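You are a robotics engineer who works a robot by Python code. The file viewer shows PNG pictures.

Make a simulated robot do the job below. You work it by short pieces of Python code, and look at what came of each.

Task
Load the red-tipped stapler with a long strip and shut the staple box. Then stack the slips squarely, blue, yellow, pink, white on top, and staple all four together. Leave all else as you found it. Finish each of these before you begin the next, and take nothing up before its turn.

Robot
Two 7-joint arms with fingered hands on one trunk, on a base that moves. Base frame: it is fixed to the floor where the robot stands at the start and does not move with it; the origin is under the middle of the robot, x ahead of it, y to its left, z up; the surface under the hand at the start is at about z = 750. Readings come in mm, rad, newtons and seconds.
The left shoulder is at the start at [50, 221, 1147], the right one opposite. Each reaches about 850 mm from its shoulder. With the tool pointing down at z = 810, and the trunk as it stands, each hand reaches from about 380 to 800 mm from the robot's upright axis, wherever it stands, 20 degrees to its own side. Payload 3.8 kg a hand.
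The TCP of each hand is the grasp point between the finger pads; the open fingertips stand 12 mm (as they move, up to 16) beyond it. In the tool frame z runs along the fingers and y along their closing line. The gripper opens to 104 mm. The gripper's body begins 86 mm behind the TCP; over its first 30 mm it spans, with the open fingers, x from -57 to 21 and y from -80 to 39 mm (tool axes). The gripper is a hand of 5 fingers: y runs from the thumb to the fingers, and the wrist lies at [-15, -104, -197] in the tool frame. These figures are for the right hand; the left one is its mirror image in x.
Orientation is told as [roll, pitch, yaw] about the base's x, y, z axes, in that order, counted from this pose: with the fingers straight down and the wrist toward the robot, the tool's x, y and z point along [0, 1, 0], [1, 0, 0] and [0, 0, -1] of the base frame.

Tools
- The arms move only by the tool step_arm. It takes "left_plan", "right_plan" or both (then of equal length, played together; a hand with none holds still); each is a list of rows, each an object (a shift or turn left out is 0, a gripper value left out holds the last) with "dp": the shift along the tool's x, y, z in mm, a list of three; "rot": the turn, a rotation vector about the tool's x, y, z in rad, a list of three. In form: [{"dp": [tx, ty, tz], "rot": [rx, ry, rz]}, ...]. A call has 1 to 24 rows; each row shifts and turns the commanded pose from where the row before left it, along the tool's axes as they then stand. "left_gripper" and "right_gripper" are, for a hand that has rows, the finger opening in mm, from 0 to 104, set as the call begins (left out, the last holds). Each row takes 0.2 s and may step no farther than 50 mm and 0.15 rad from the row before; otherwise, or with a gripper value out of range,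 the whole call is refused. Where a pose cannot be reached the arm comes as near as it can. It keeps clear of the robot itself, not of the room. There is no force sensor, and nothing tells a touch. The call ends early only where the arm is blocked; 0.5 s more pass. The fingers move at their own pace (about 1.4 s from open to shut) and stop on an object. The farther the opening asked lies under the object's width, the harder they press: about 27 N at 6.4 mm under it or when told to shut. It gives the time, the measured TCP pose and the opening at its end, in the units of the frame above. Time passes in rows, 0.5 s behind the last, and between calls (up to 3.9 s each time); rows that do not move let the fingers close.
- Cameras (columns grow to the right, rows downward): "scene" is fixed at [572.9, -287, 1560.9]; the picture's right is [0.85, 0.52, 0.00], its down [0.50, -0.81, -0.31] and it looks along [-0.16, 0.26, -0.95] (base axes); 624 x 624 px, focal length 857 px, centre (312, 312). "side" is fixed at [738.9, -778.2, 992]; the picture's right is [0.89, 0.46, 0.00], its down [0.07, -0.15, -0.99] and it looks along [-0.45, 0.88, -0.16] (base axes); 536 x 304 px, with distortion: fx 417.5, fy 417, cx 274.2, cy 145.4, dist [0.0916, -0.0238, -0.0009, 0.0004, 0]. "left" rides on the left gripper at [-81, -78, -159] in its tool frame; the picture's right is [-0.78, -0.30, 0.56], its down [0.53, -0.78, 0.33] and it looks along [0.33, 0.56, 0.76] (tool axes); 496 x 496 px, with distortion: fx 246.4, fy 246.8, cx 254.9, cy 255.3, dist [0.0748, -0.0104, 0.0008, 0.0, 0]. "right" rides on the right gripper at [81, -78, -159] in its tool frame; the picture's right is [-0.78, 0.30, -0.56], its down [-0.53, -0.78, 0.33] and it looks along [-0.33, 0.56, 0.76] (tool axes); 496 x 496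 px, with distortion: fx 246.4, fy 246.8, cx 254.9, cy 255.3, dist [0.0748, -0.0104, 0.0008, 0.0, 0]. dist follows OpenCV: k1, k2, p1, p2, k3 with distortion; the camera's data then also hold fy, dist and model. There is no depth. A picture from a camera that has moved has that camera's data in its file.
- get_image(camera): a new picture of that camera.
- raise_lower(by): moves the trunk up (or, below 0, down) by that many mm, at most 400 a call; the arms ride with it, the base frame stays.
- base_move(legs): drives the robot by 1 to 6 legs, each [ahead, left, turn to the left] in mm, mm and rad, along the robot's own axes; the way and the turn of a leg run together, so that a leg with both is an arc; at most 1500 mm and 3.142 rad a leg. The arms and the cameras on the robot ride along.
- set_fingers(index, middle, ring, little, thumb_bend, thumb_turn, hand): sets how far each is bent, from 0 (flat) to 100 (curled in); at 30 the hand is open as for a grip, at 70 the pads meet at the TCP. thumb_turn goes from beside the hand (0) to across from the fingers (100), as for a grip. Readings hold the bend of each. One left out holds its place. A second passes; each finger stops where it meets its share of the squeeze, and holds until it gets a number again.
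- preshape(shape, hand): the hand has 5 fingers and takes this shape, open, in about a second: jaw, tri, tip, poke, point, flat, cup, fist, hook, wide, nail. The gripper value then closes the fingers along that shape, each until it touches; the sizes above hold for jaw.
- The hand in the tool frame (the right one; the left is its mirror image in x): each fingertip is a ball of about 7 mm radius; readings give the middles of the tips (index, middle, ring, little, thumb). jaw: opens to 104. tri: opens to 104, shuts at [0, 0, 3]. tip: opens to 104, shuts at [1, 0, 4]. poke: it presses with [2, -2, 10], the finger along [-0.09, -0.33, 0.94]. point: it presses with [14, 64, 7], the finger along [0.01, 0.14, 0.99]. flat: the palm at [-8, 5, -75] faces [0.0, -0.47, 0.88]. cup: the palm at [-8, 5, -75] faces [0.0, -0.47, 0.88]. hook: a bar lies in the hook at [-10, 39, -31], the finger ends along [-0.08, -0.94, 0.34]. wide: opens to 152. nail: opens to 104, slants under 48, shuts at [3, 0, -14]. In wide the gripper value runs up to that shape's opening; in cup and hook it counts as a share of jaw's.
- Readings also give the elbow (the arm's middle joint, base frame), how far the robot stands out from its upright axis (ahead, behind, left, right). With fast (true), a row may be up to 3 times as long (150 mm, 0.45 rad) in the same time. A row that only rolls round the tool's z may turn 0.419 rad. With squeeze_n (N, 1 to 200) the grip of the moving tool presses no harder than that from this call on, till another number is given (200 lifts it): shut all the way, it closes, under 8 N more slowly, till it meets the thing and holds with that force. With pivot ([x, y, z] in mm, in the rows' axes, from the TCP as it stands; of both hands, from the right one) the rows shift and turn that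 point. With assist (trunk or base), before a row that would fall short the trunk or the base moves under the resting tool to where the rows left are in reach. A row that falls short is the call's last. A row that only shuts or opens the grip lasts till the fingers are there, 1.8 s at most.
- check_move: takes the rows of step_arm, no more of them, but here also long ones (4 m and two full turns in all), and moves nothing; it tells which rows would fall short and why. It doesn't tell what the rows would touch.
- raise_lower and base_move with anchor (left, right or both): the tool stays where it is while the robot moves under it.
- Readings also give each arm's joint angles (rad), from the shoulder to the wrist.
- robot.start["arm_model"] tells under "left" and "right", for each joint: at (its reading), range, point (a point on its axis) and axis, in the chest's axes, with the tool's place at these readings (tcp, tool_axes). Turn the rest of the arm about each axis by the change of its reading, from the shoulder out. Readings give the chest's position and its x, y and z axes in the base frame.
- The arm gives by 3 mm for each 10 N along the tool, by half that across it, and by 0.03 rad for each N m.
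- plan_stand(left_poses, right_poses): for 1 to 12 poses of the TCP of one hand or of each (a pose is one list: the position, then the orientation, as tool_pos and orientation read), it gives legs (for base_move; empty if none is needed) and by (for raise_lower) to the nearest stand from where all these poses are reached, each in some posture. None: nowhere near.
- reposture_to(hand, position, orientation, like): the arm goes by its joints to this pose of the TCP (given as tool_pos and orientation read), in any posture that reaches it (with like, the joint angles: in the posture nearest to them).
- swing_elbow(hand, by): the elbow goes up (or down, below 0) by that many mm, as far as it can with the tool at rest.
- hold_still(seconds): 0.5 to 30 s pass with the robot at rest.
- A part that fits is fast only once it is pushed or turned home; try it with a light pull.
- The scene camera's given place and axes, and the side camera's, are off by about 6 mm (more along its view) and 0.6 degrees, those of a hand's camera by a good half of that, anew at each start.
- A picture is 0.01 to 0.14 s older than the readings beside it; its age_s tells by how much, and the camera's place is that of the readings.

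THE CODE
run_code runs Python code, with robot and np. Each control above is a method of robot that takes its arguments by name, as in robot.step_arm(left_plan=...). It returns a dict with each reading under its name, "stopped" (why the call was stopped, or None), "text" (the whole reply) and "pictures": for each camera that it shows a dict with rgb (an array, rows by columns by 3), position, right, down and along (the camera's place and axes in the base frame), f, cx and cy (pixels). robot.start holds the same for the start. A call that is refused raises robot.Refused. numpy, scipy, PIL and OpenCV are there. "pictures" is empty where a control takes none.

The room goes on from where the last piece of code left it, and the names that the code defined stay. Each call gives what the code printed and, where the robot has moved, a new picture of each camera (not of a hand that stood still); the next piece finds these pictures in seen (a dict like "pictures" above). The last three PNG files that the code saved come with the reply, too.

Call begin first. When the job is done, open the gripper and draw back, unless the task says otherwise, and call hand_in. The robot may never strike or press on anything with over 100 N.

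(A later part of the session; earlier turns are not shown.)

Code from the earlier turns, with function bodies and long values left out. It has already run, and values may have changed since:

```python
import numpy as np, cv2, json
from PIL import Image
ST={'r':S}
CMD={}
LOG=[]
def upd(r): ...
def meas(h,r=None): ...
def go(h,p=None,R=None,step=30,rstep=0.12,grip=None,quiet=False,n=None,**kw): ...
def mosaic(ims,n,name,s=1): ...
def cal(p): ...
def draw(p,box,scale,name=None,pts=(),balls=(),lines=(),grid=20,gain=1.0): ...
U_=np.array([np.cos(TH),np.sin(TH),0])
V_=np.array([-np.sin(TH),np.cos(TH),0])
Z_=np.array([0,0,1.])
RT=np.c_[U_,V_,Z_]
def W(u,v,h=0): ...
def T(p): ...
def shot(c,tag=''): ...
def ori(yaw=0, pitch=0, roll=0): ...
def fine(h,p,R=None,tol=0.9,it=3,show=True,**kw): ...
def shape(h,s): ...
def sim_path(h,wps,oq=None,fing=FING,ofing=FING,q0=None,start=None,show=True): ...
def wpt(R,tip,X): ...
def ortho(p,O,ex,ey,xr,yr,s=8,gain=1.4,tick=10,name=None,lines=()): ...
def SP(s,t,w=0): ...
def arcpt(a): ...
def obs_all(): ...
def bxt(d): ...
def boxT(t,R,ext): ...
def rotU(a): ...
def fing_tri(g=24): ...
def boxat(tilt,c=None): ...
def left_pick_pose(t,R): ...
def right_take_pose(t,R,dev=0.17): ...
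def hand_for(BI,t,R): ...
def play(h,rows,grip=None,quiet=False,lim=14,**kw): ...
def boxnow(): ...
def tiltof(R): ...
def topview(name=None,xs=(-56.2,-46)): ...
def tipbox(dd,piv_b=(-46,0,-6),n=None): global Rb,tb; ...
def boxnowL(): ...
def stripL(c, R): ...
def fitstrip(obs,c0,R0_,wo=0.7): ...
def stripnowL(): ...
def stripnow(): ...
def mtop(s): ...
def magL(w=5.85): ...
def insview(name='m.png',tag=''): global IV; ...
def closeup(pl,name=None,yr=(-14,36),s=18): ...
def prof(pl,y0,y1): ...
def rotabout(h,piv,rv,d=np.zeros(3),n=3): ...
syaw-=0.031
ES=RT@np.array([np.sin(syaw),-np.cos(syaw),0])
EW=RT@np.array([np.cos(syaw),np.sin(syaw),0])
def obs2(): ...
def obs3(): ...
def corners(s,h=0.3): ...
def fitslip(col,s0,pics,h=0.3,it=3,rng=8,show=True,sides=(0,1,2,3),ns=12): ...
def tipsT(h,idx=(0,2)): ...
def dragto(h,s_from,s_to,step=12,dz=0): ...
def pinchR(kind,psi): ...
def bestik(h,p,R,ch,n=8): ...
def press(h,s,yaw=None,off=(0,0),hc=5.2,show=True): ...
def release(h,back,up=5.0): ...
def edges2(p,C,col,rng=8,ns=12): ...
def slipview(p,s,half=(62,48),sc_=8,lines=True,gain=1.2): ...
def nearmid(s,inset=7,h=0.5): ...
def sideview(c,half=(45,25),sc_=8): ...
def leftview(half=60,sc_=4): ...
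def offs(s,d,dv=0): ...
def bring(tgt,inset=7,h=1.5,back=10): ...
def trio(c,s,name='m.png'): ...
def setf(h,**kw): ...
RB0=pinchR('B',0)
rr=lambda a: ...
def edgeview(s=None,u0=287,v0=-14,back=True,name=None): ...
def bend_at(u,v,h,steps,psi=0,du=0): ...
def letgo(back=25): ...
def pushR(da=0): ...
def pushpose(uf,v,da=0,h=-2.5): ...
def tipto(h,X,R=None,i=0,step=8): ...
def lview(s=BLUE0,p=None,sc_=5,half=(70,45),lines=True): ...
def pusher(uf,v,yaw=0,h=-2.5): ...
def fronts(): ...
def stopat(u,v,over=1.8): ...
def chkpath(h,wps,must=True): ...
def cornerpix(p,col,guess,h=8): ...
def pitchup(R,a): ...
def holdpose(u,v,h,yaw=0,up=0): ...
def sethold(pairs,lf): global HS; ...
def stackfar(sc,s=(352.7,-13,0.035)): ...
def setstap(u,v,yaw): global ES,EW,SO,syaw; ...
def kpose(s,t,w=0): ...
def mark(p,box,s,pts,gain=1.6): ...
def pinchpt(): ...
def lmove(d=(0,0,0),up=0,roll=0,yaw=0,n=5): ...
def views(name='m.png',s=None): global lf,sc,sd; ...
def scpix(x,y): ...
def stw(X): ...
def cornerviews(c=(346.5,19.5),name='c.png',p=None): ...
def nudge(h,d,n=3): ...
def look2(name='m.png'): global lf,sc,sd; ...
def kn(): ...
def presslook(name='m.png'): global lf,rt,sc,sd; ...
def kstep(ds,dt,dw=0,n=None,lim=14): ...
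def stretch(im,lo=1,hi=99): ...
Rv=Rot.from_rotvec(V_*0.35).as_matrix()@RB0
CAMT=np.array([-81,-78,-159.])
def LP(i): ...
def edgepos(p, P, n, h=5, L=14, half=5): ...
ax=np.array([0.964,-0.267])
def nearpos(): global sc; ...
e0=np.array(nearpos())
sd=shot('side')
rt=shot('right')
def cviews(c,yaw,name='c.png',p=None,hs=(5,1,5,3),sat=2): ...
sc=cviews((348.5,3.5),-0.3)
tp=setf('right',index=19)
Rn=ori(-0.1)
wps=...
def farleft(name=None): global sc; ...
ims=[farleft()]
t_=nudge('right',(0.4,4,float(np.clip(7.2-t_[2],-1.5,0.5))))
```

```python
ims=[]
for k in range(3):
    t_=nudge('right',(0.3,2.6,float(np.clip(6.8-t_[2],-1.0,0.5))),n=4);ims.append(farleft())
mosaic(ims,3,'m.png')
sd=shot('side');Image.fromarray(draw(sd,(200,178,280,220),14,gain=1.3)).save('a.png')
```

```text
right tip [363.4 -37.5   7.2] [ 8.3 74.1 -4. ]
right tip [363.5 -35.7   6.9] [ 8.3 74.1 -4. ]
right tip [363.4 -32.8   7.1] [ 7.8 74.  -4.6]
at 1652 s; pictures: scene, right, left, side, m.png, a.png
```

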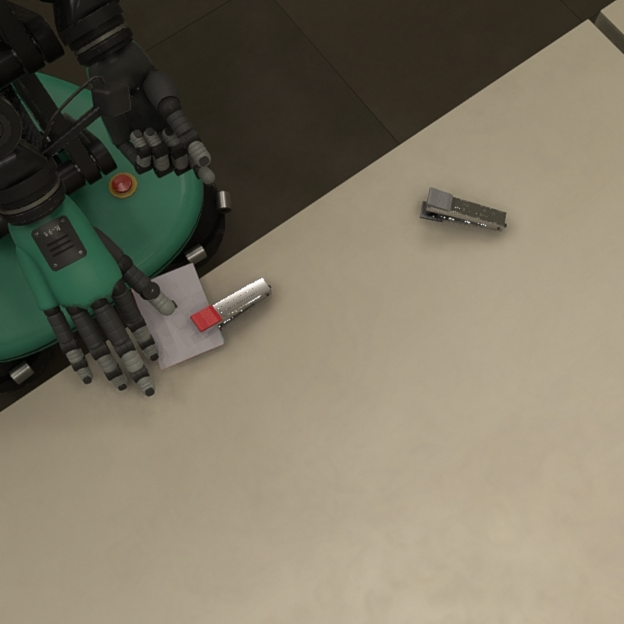

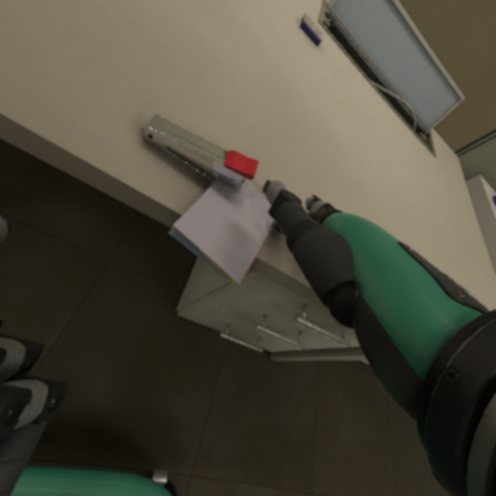

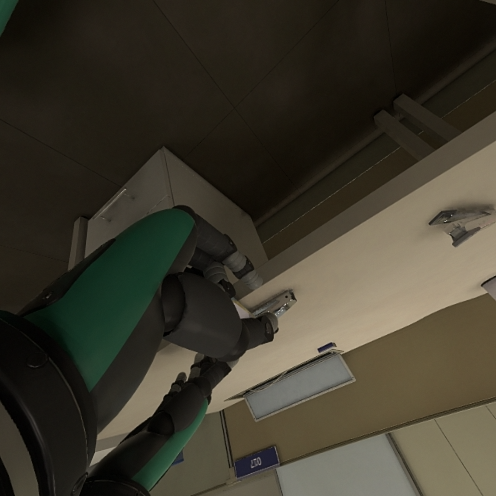

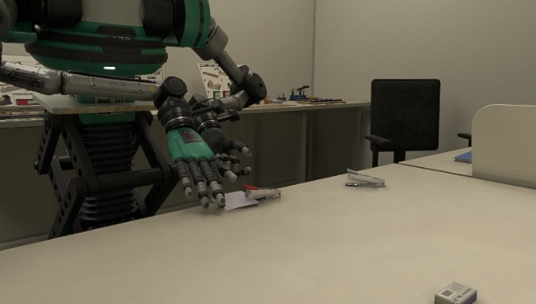

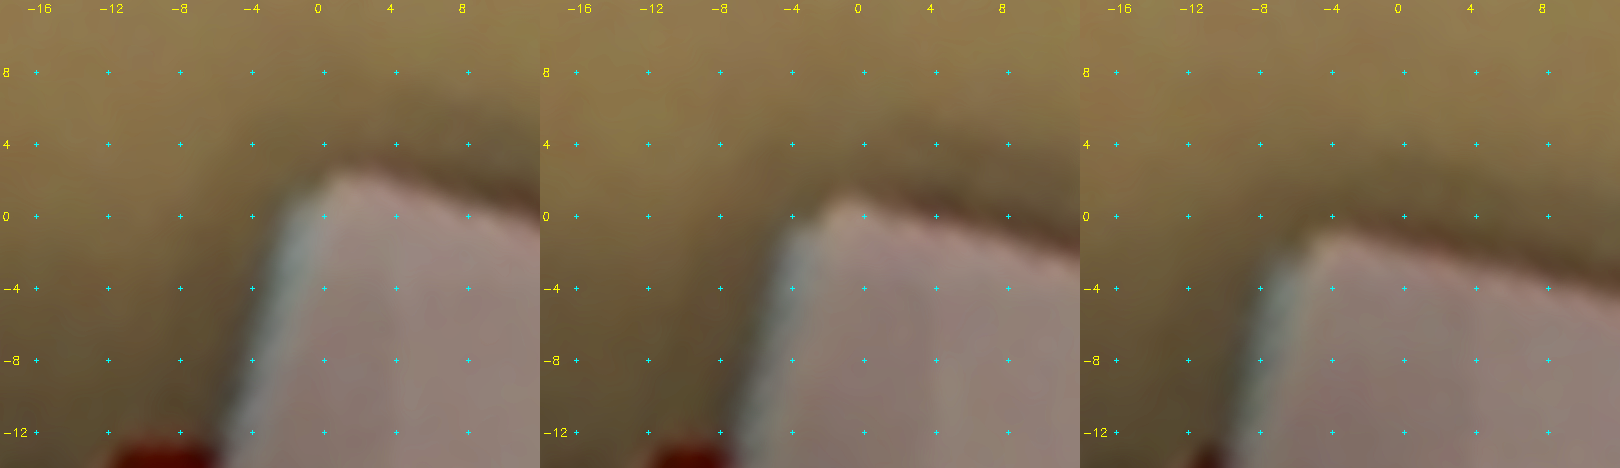

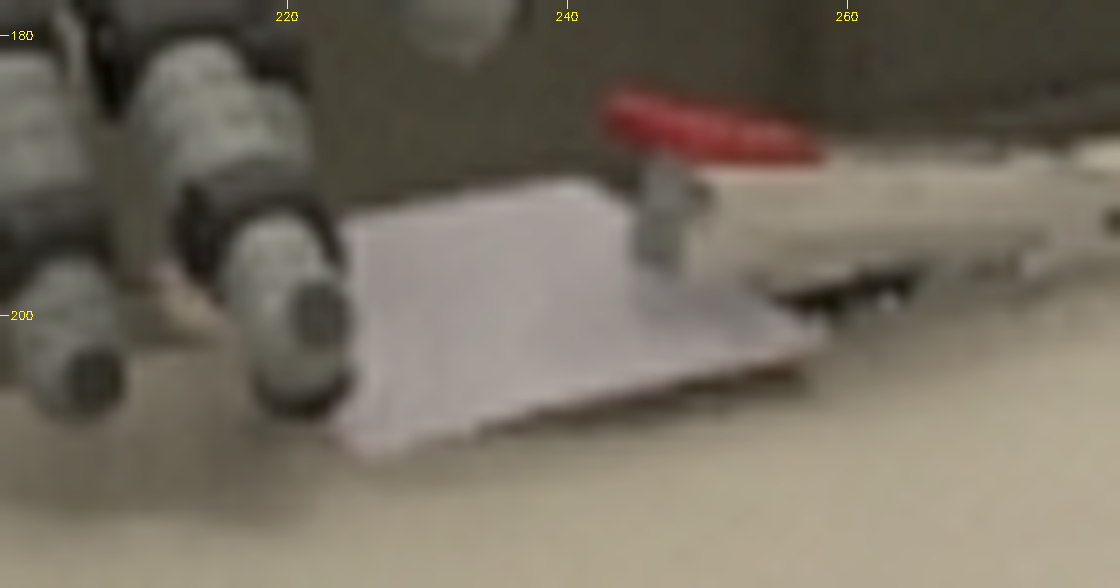

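```python
nudge('right',(0,-4,1.0),n=4);nudge('right',(0,-5,6),n=4)
go('right',CMD['right'][0]+RT@np.array([0,-25,35.]),quiet=True,step=15)
go('right',W(290,-220,130),quiet=True,step=25)
def topview(u,v,h=190): return W(u,v,h)-Rv@CAMT
wps=[(W(300,100,100),RB0),(W(450,-25,105),RB0),(topview(305,35,200),Rv)]
q,res=sim_path('left',wps);chkpath('left',wps)
for p_,R_ in wps[:2]: go('left',p_,R_,quiet=True,step=25)
go('left',topview(385,20,205),Rv,quiet=True,step=20);go('left',topview(392,15,190),Rv,quiet=True,step=20);l1=shot('left')
go('left',topview(392,15,215),Rv,quiet=True,step=20);go('left',topview(305,25,215),Rv,quiet=True,step=20);l2=shot('left')
cs,ys=(347,10),-0.19
cviews(cs,ys,'c1.png',l1,sat=1.5);cviews(cs,ys,'c2.png',l2,sat=1.5)
Image.fromarray(np.vstack([np.array(Image.open(n)) for n in('c1.png','c2.png')])).save('c.png')
import os;os.remove('c1.png');os.remove('c2.png')
```

```text
right tip [364.2 -35.6   7.5] [ 8.4 73.7 -3.9]
right tip [364.1 -41.2  13.4] [ 8.4 73.7 -3.9]
  leg: ikerr 0.0 0.000 margin 0.18 clear 188 h 24 [ 0.31  0.83 -0.9   2.33 -0.21 -1.28 -1.96]
  leg: ikerr 0.0 0.000 margin 0.26 clear 62 h 50 [ 0.87  0.34 -1.16  1.67 -0.05 -1.28 -1.95]
  leg: ikerr 0.0 0.000 margin 0.57 clear 41 h 39 [ 0.98  0.26 -1.18  1.58  0.35 -1.44 -2.03]
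8 every row is in reach
at 1664 s; pictures: scene, right, left, side, c.png
```

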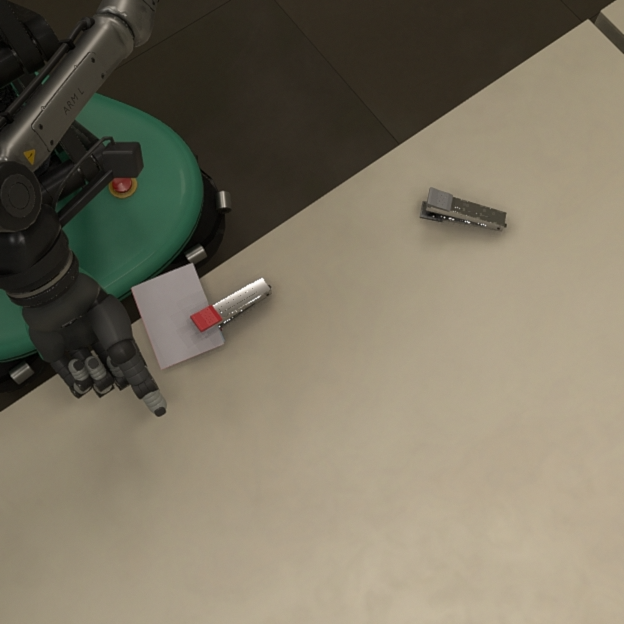

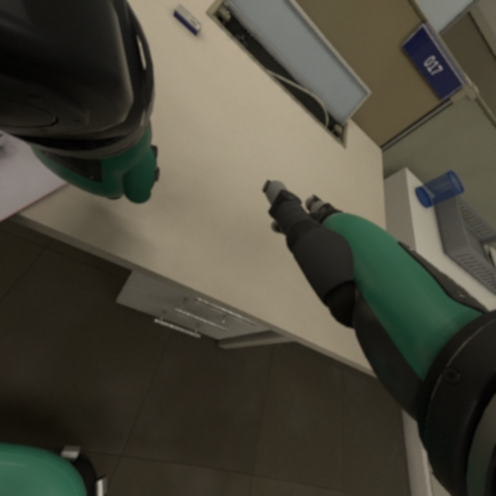

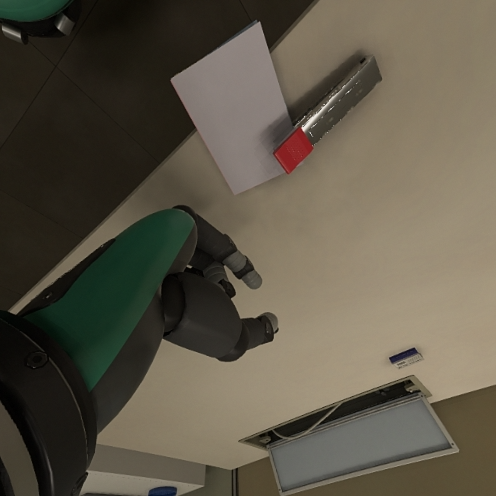

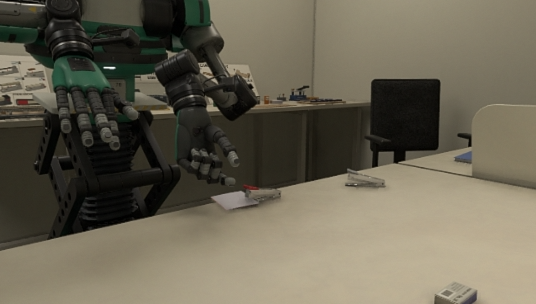

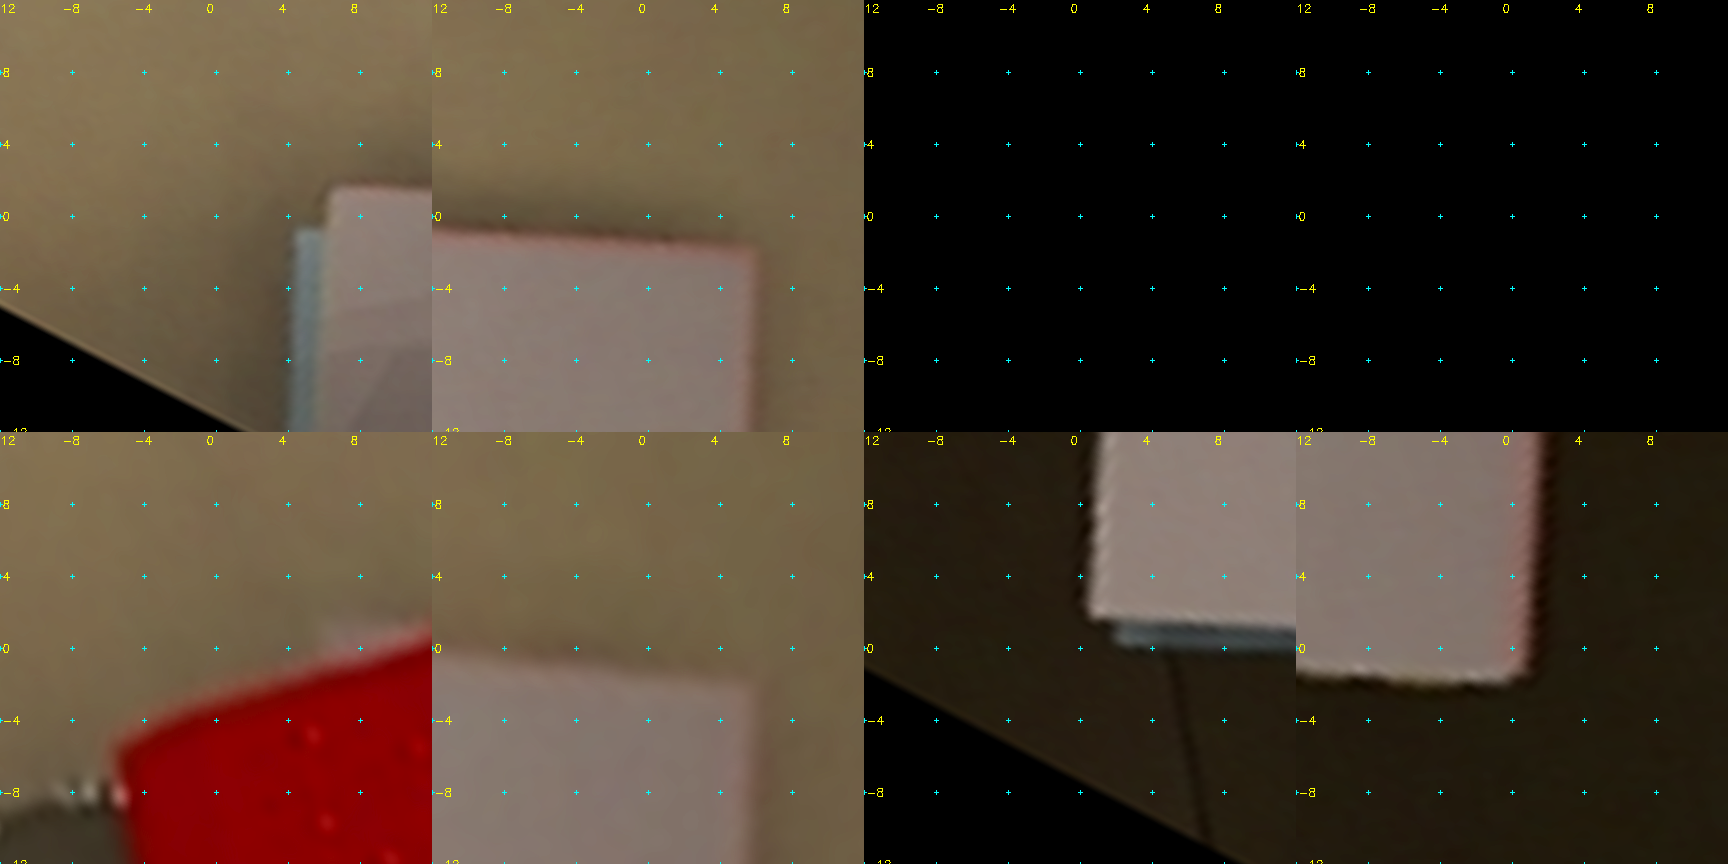

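```python
wps=[(topview(305,90,235),Rv),(W(300,100,100),RB0),(W(255,70,50),RB0),(W(255,20,4),RB0)]
q,res=sim_path('left',wps);chkpath('left',wps)
for p_,R_ in wps: go('left',p_,R_,quiet=True,step=25)
old=[p for p in LOG[1360:1376] if p['cam']=='scene'][-1];old=cal(old)
def stv(p,t): return ortho(p,SP(0,t,0),ES,EW,(-8,95),(-16,16),s=9,gain=1.1,tick=5)
setstap(376.5,117.8,0.033);a1=stv(old,33);a2=stv(old,15)
sc=shot('scene');setstap(372.0,94.0,0.033);b1=stv(sc,33);b2=stv(sc,15)
mosaic([a1,a2,b1,b2],2,'m.png')
```

```text
leg: ikerr 0.0 0.000 margin 0.48 clear 46 h 64 [ 0.92  0.39 -1.02  1.74  0.38 -1.51 -2.15]
  leg: ikerr 0.0 0.000 margin 0.18 clear 76 h 49 [ 0.7   0.96 -1.29  2.33 -0.14 -1.32 -1.71]
  leg: ikerr 0.0 0.000 margin 0.21 clear 197 h -1 [ 0.54  0.85 -1.37  2.27 -0.38 -1.36 -1.64]
  leg: ikerr 0.0 0.000 margin 0.35 clear 209 h -47 [ 0.47  0.63 -1.38  2.05 -0.48 -1.35 -1.64]
9 every row is in reach
at 1669 s; pictures: scene, left, side, m.png
```

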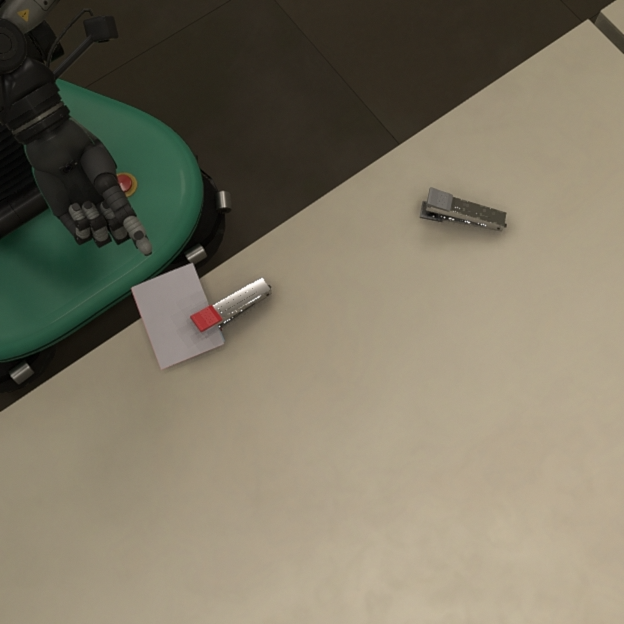

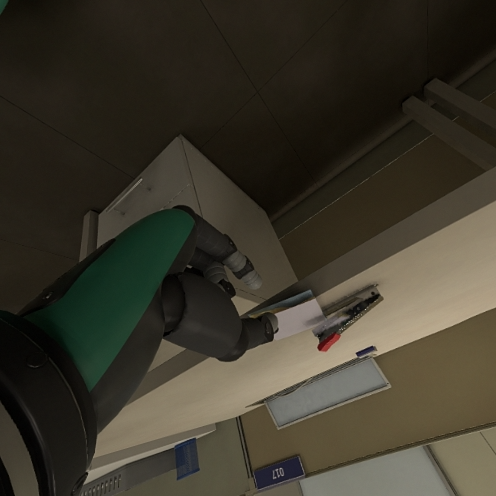

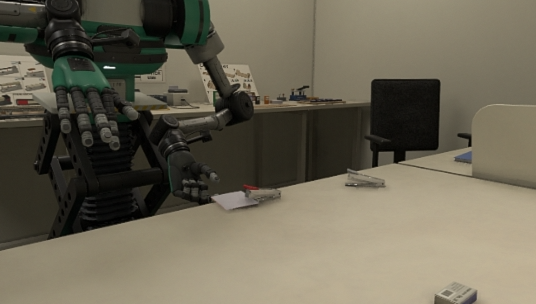

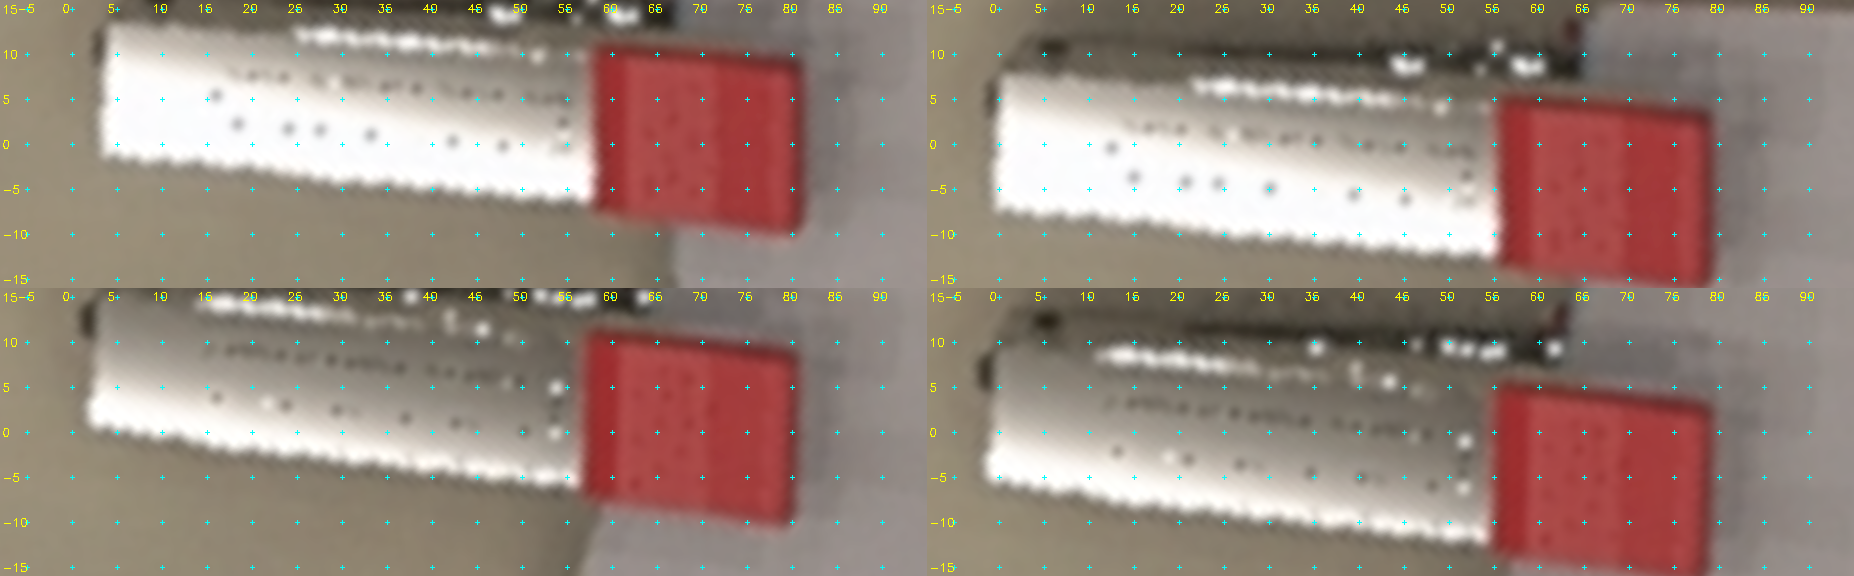

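```python
setstap(373.8,94.8,0.010);RK=ori(np.pi/2+syaw)
go('right',W(320,-200,150),quiet=True,step=25)
shape('right','fist');setf('right',index=100,middle=100,ring=100,little=100)
for b in(60,60,100,100): tp=setf('right',thumb_bend=b,thumb_turn=0)
print(tp)
wps=[(kpose(190,120),RK),(kpose(74,75),RK),(kpose(74,52),RK),(kpose(76,0),RK)]
sim_path('right',wps);chkpath('right',wps)
go('right',*wps[0],quiet=True,step=25);go('right',*wps[1],quiet=True,step=20);fine('right',kpose(74,52),RK,step=8)
PL=[]
def give():
    t,R=meas('right');e=t-CMD['right'][0];return np.array([e@ES,e@Z_,e@EW])
def pstep(dt,ds=0,servo=0.5,n=None):
    g=give()
    d=ES*(ds+servo*np.clip(g[0],-2,2))+Z_*dt+EW*servo*np.clip(g[2],-2,2)
    go('right',CMD['right'][0]+d,quiet=True,n=n or 2,lim=30)
    l=shot('left');PL.append(l);g=give();k=kn()
    print(len(PL)-1,'knuckle',k,'give',g.round(1),'mid',ST['r']['right_fingertips'][1],'stop',ST['r']['stopped']);return k,g
def pv_(idx,name='m.png',cols=2): mosaic([ortho(PL[i],SP(0,0,-8),ES,Z_,(-4,92),(-2,40),s=9.5,gain=1.4,tick=5) for i in idx],cols,name)
pstep(0,servo=0);pstep(-8,servo=0,n=4);pstep(-5,0.8,servo=0,n=3);pstep(-5,0.8,servo=0,n=3);pstep(-4,0.6,servo=0,n=3)
pv_([0,1,3,4]);sd=shot('side');Image.fromarray(draw(sd,(215,165,295,215),12,gain=1.3)).save('a.png')
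```

```text
[[  5.4  -4.6 -57.5]
 [-10.9  -7.8 -56.6]
 [-25.5  -9.9 -62. ]
 [-37.4 -10.1 -66. ]
 [ 28.   24.2 -19.1]]
  leg: ikerr 0.0 0.000 margin 0.31 clear 164 h 78 [ 1.18  0.63 -1.13  1.45  1.64 -1.21 -0.93]
  leg: ikerr 0.0 0.000 margin 0.71 clear 94 h 33 [ 1.14  0.31 -1.16  1.25  1.46 -1.13 -0.85]
  leg: ikerr 0.0 0.000 margin 0.68 clear 88 h 10 [ 1.1   0.28 -1.14  1.2   1.44 -1.11 -0.89]
  leg: ikerr 0.0 0.000 margin 0.63 clear 84 h -42 [ 1.03  0.23 -1.13  1.07  1.41 -1.05 -1.01]
11 every row is in reach
right at [364.955   0.777  20.09 ] err [ 0.2    1.572 -1.61 ] 0.003 k 3 gap 37.7 q [ 1.3   0.34 -1.48  1.2   1.72 -0.93 -0.9 ]
0 knuckle [72.4 50.6  0.3] give [-1.  -1.5  0.5] mid [-9.5, -7.1, -56.3] stop None
1 knuckle [73.  42.2 -1. ] give [-0.4 -2.4 -0. ] mid [-10.4, -8.1, -56.9] stop None
2 knuckle [73.5 38.  -1.1] give [-1.2 -1.2 -1.3] mid [-10.4, -8.1, -56.9] stop None
3 knuckle [75.  33.3 -1.4] give [-0.1 -0.5 -1.1] mid [-10.4, -8.1, -56.9] stop None
4 knuckle [75.5 31.2 -0.6] give [-0.6  1.  -0.5] mid [-10.4, -8.1, -56.9] stop None
at 1690 s; pictures: scene, right, left, side, m.png, a.png
```

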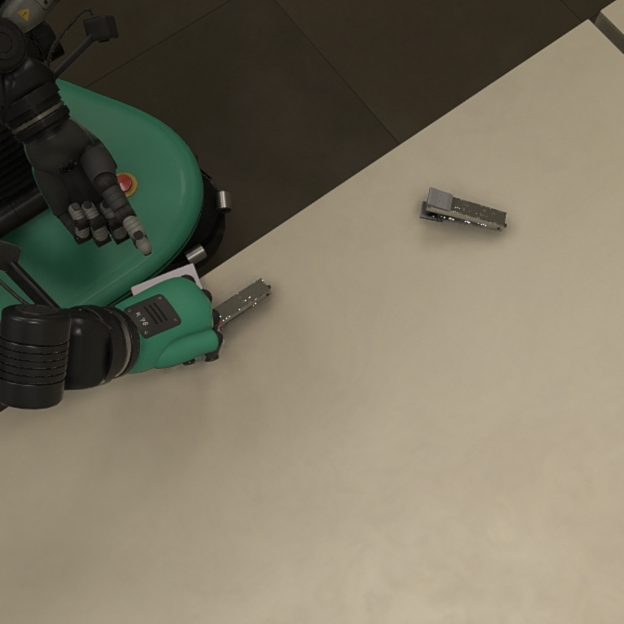

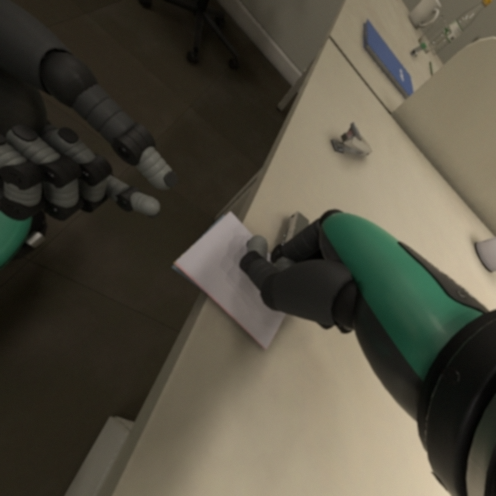

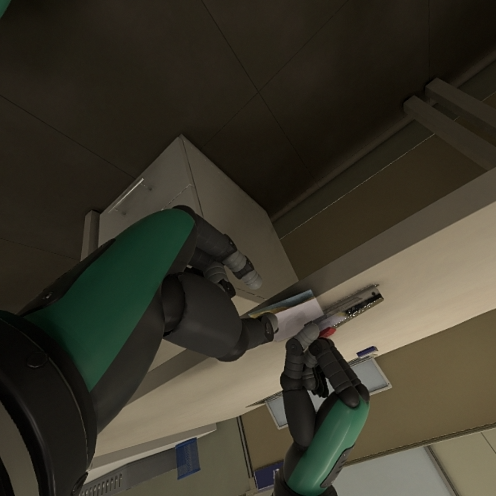

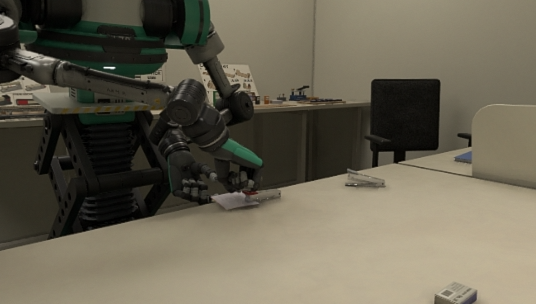

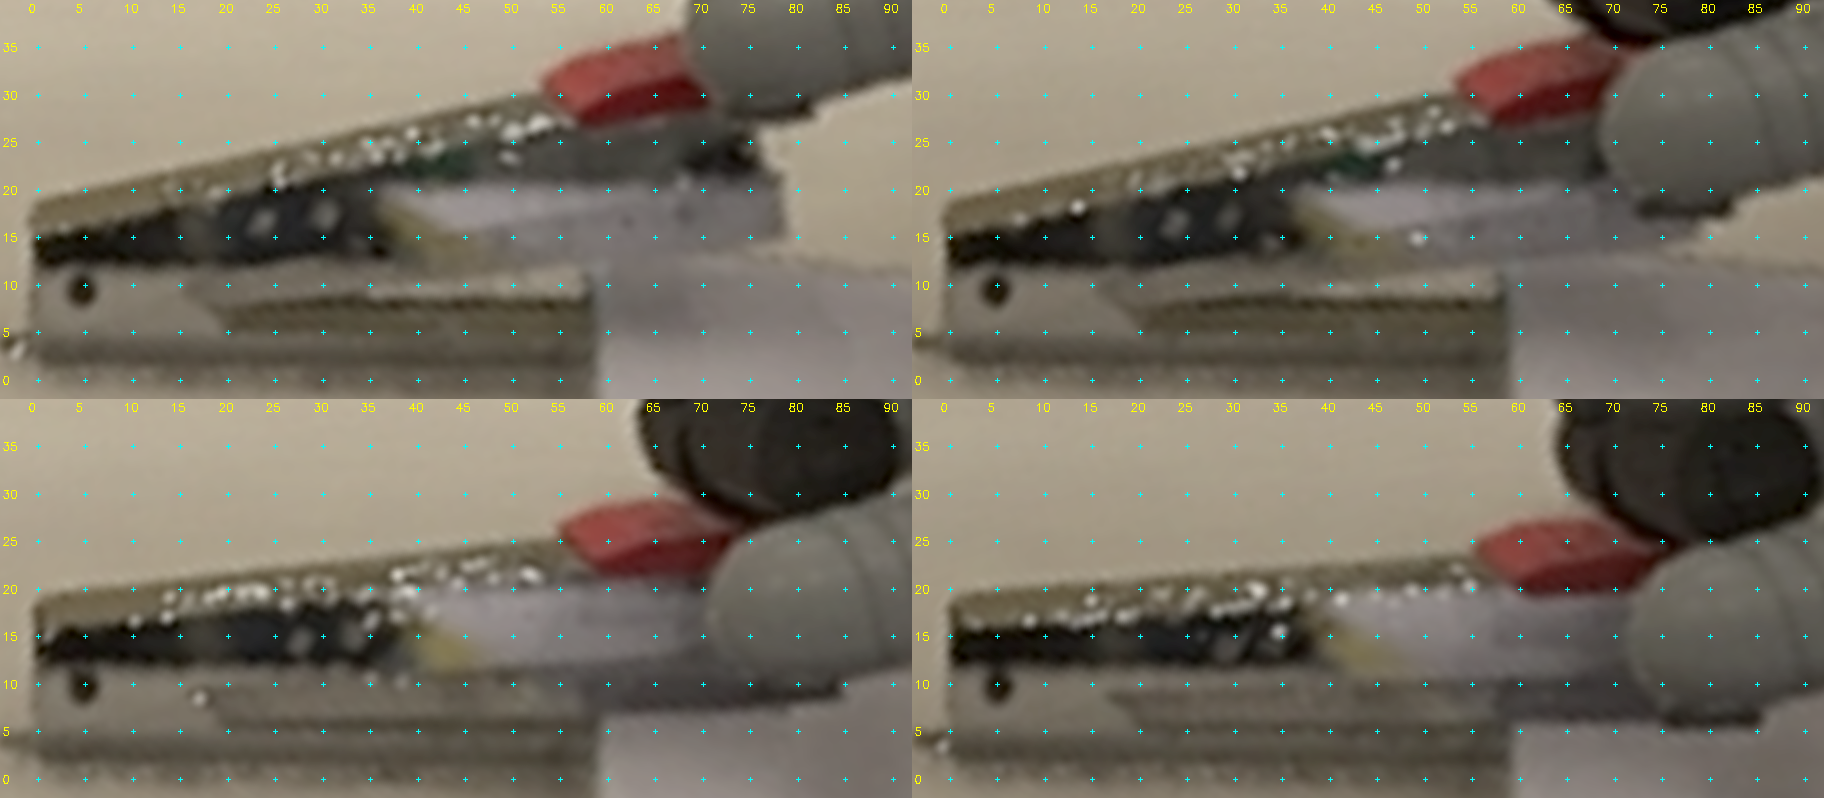

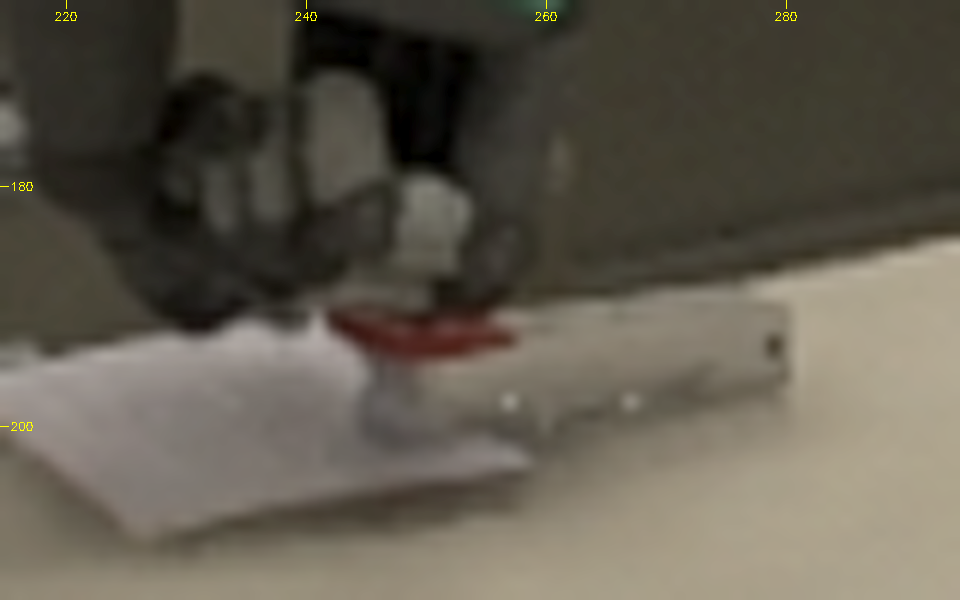

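```python
go('left',W(238,22,4),quiet=True,step=8)
for b in(60,35,10): print(setf('right',thumb_bend=b,thumb_turn=0)[4],ST['r']['right_bend'])
for b in(60,100,100): print(setf('right',thumb_bend=b,thumb_turn=0)[4],ST['r']['right_bend'])
go('left',W(258,22,4),quiet=True,step=8)
pstep(0,servo=0);pv_([4,5])
```

```text
[ 29.3  15.7 -12.7] [100.0, 100.0, 100.0, 100.0, 89.0, 78.0]
[30.9  6.  -7.3] [100.0, 100.0, 100.0, 100.0, 82.0, 78.0]
[38.9  0.4 -7.9] [100.0, 100.0, 100.0, 100.0, 78.0, 72.0]
[ 50.9 -12.   -8.8] [100.0, 100.0, 100.0, 100.0, 37.0, 62.0]
[ 50.3   0.9 -11.5] [100.0, 100.0, 100.0, 100.0, 79.0, 61.0]
[ 41.9  20.8 -19.6] [100.0, 100.0, 100.0, 100.0, 94.0, 62.0]
5 knuckle [75.2 31.9 -0.8] give [-1.2  2.5 -1. ] mid [-10.4, -8.1, -56.9] stop None
at 1700 s; pictures: scene, left, side, m.png
```

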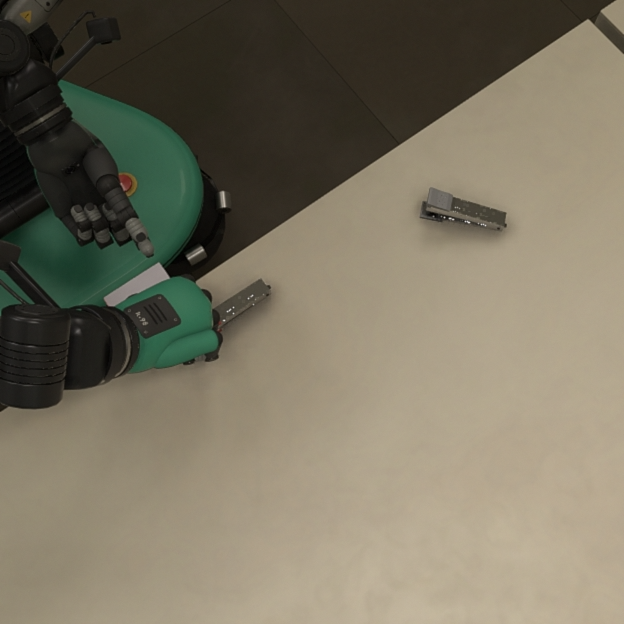

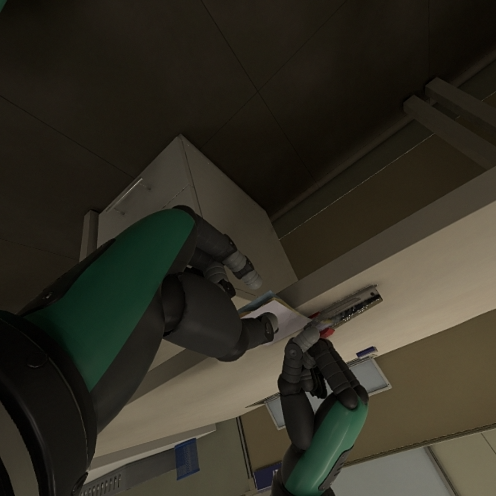

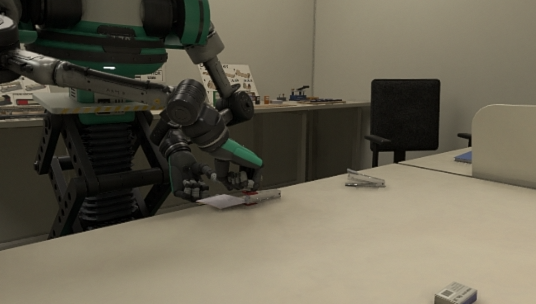

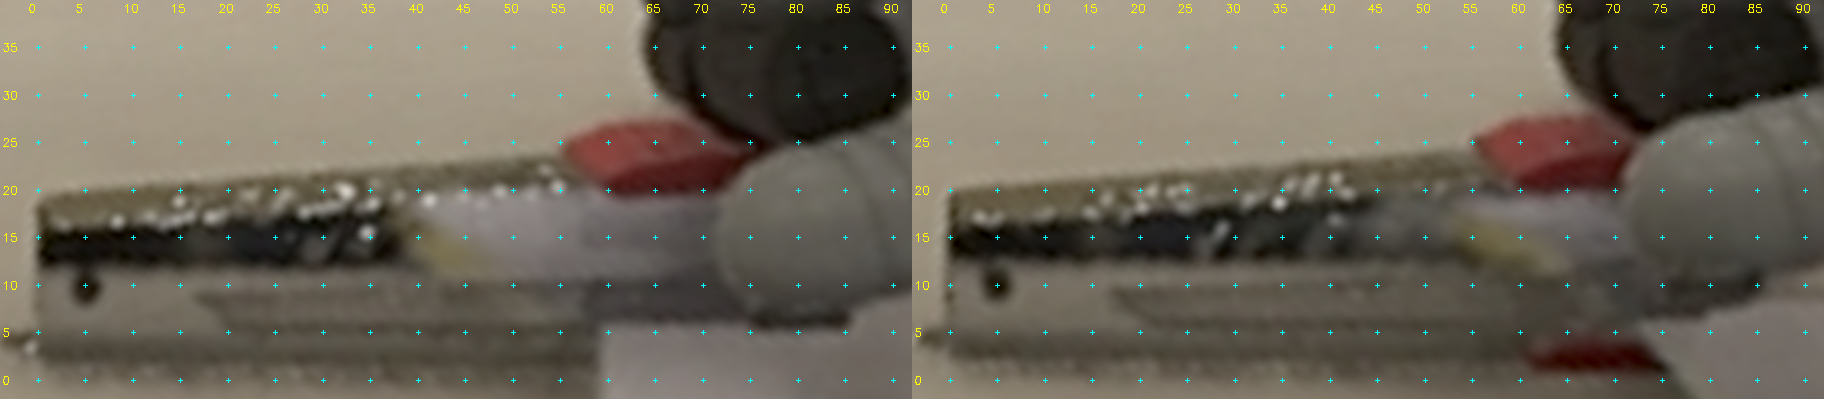

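```python
sc=shot('scene');sd=shot('side');lf=shot('left');rt=shot('right')
a=draw(rt,(150,190,320,360),5,gain=1.3);b=draw(lf,(235,275,355,355),8,gain=1.4)
mosaic([a,b],2,'m.png')
Image.fromarray(draw(sd,(188,172,288,218),14,gain=1.3)).save('a.png')
Image.fromarray(ortho(rt,W(340,0,4),-V_,U_,(-60,70),(-75,65),s=7,gain=1.2,tick=10)).save('b.png')
print(tipsT('right',(0,1,2,3,4))[0])
```

```text
[[358.4  -6.8  58.9]
 [374.3 -10.2  58.4]
 [389.4 -11.8  63.6]
 [401.3 -11.9  67.6]
 [330.4  28.7  27.5]]
at 1700 s; pictures: m.png, a.png, b.png
```

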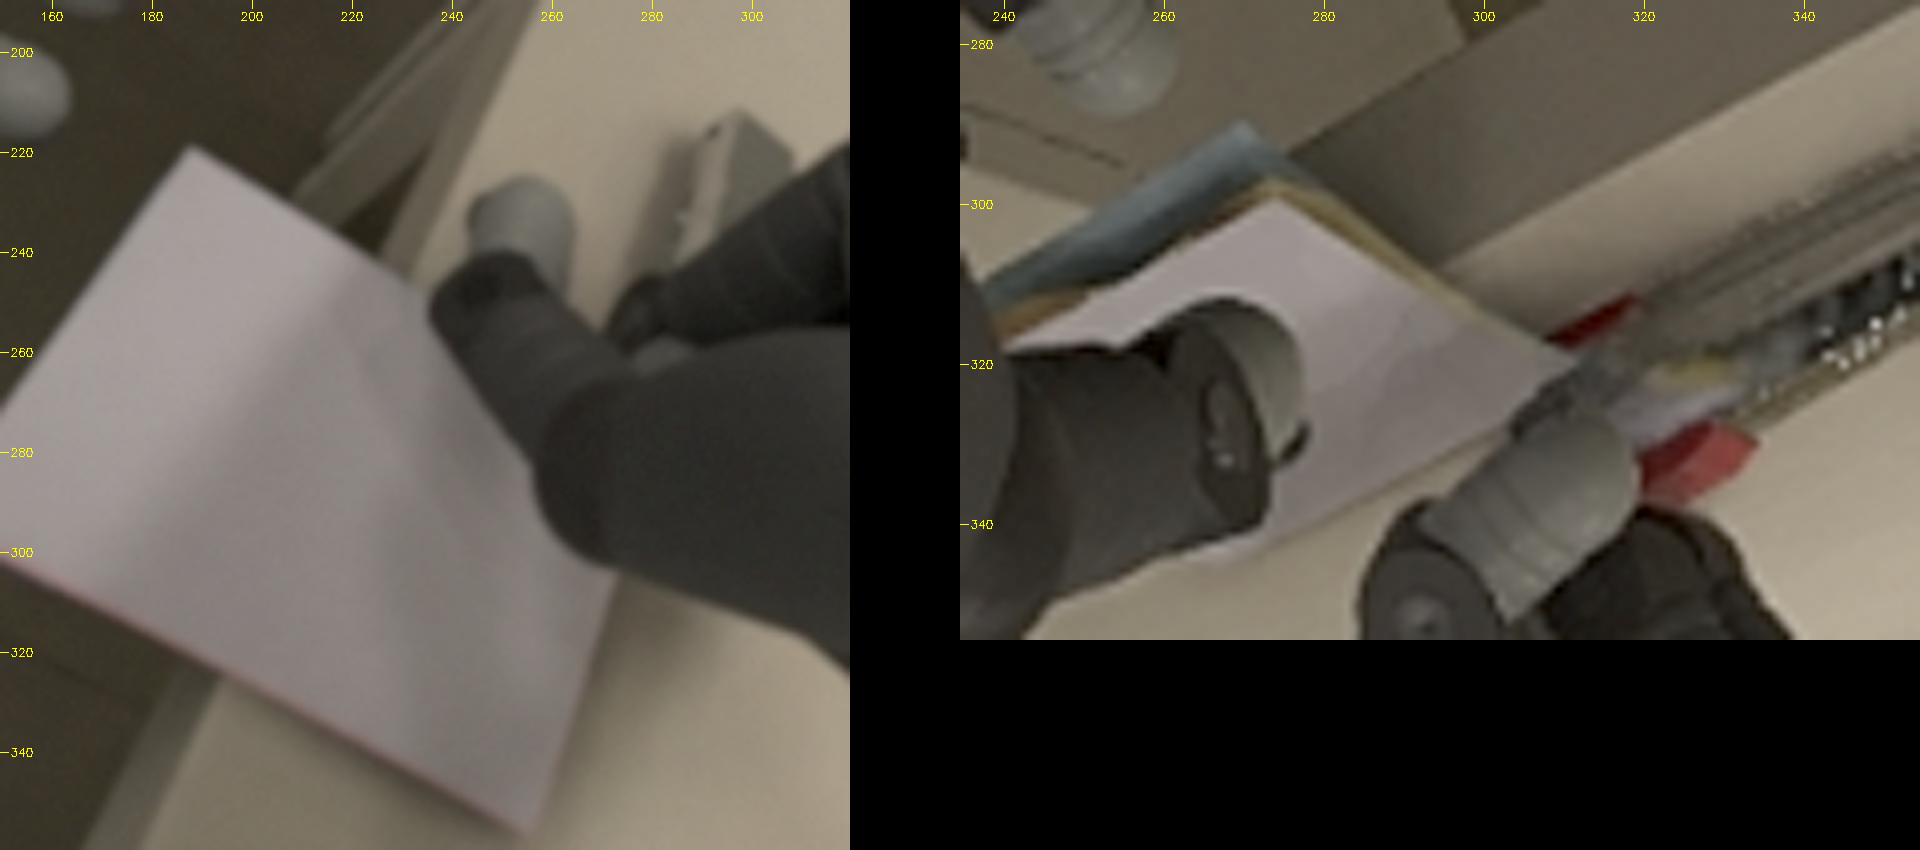

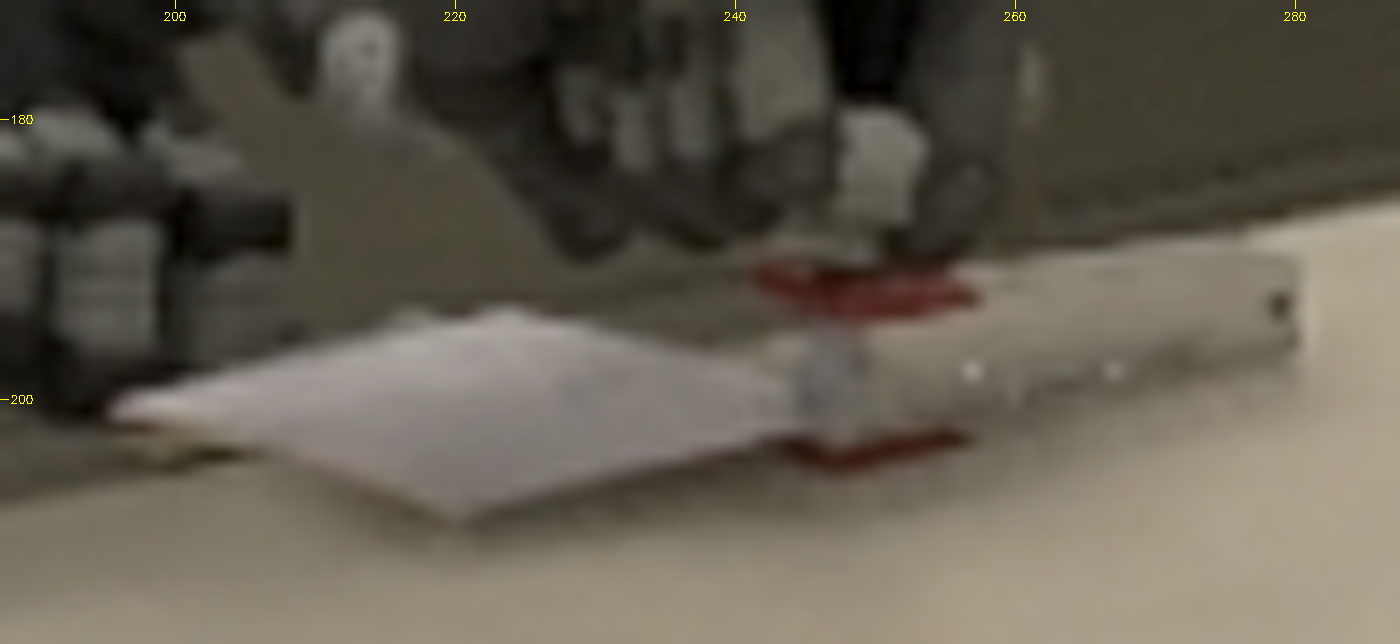

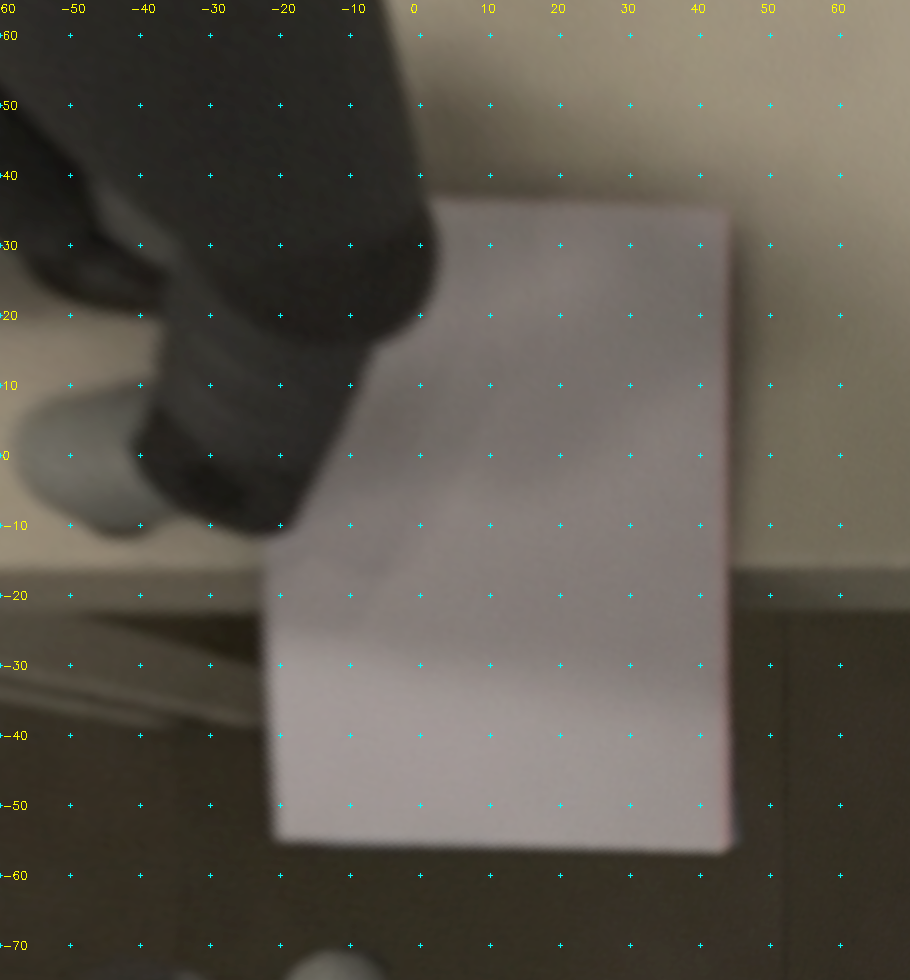

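```python
a=ortho(lf,W(284,-11,0),-V_,Z_,(-45,45),(-18,22),s=11,gain=1.5,tick=5)
b=ortho(sc,W(300,-11,4),-V_,U_,(-45,45),(-28,30),s=9,gain=1.1,tick=10)
mosaic([a,b],2,'m.png')
print(tipsT('left',(0,1,2,4))[0],ST['r']['left_fingertips'],T(pinchpt()))
```

```text
[[260.1  22.6 -13.5]
 [208.6  14.1   7.8]
 [200.5  -2.5  11.8]
 [258.8  21.6  24.2]] [[-0.5, 18.2, 3.9], [7.8, -3.2, -47.6], [24.4, -7.2, -55.8], [37.2, -8.3, -61.5], [0.5, -19.5, 2.7]] [261.8  22.8   4.3]
at 1700 s; pictures: m.png
```

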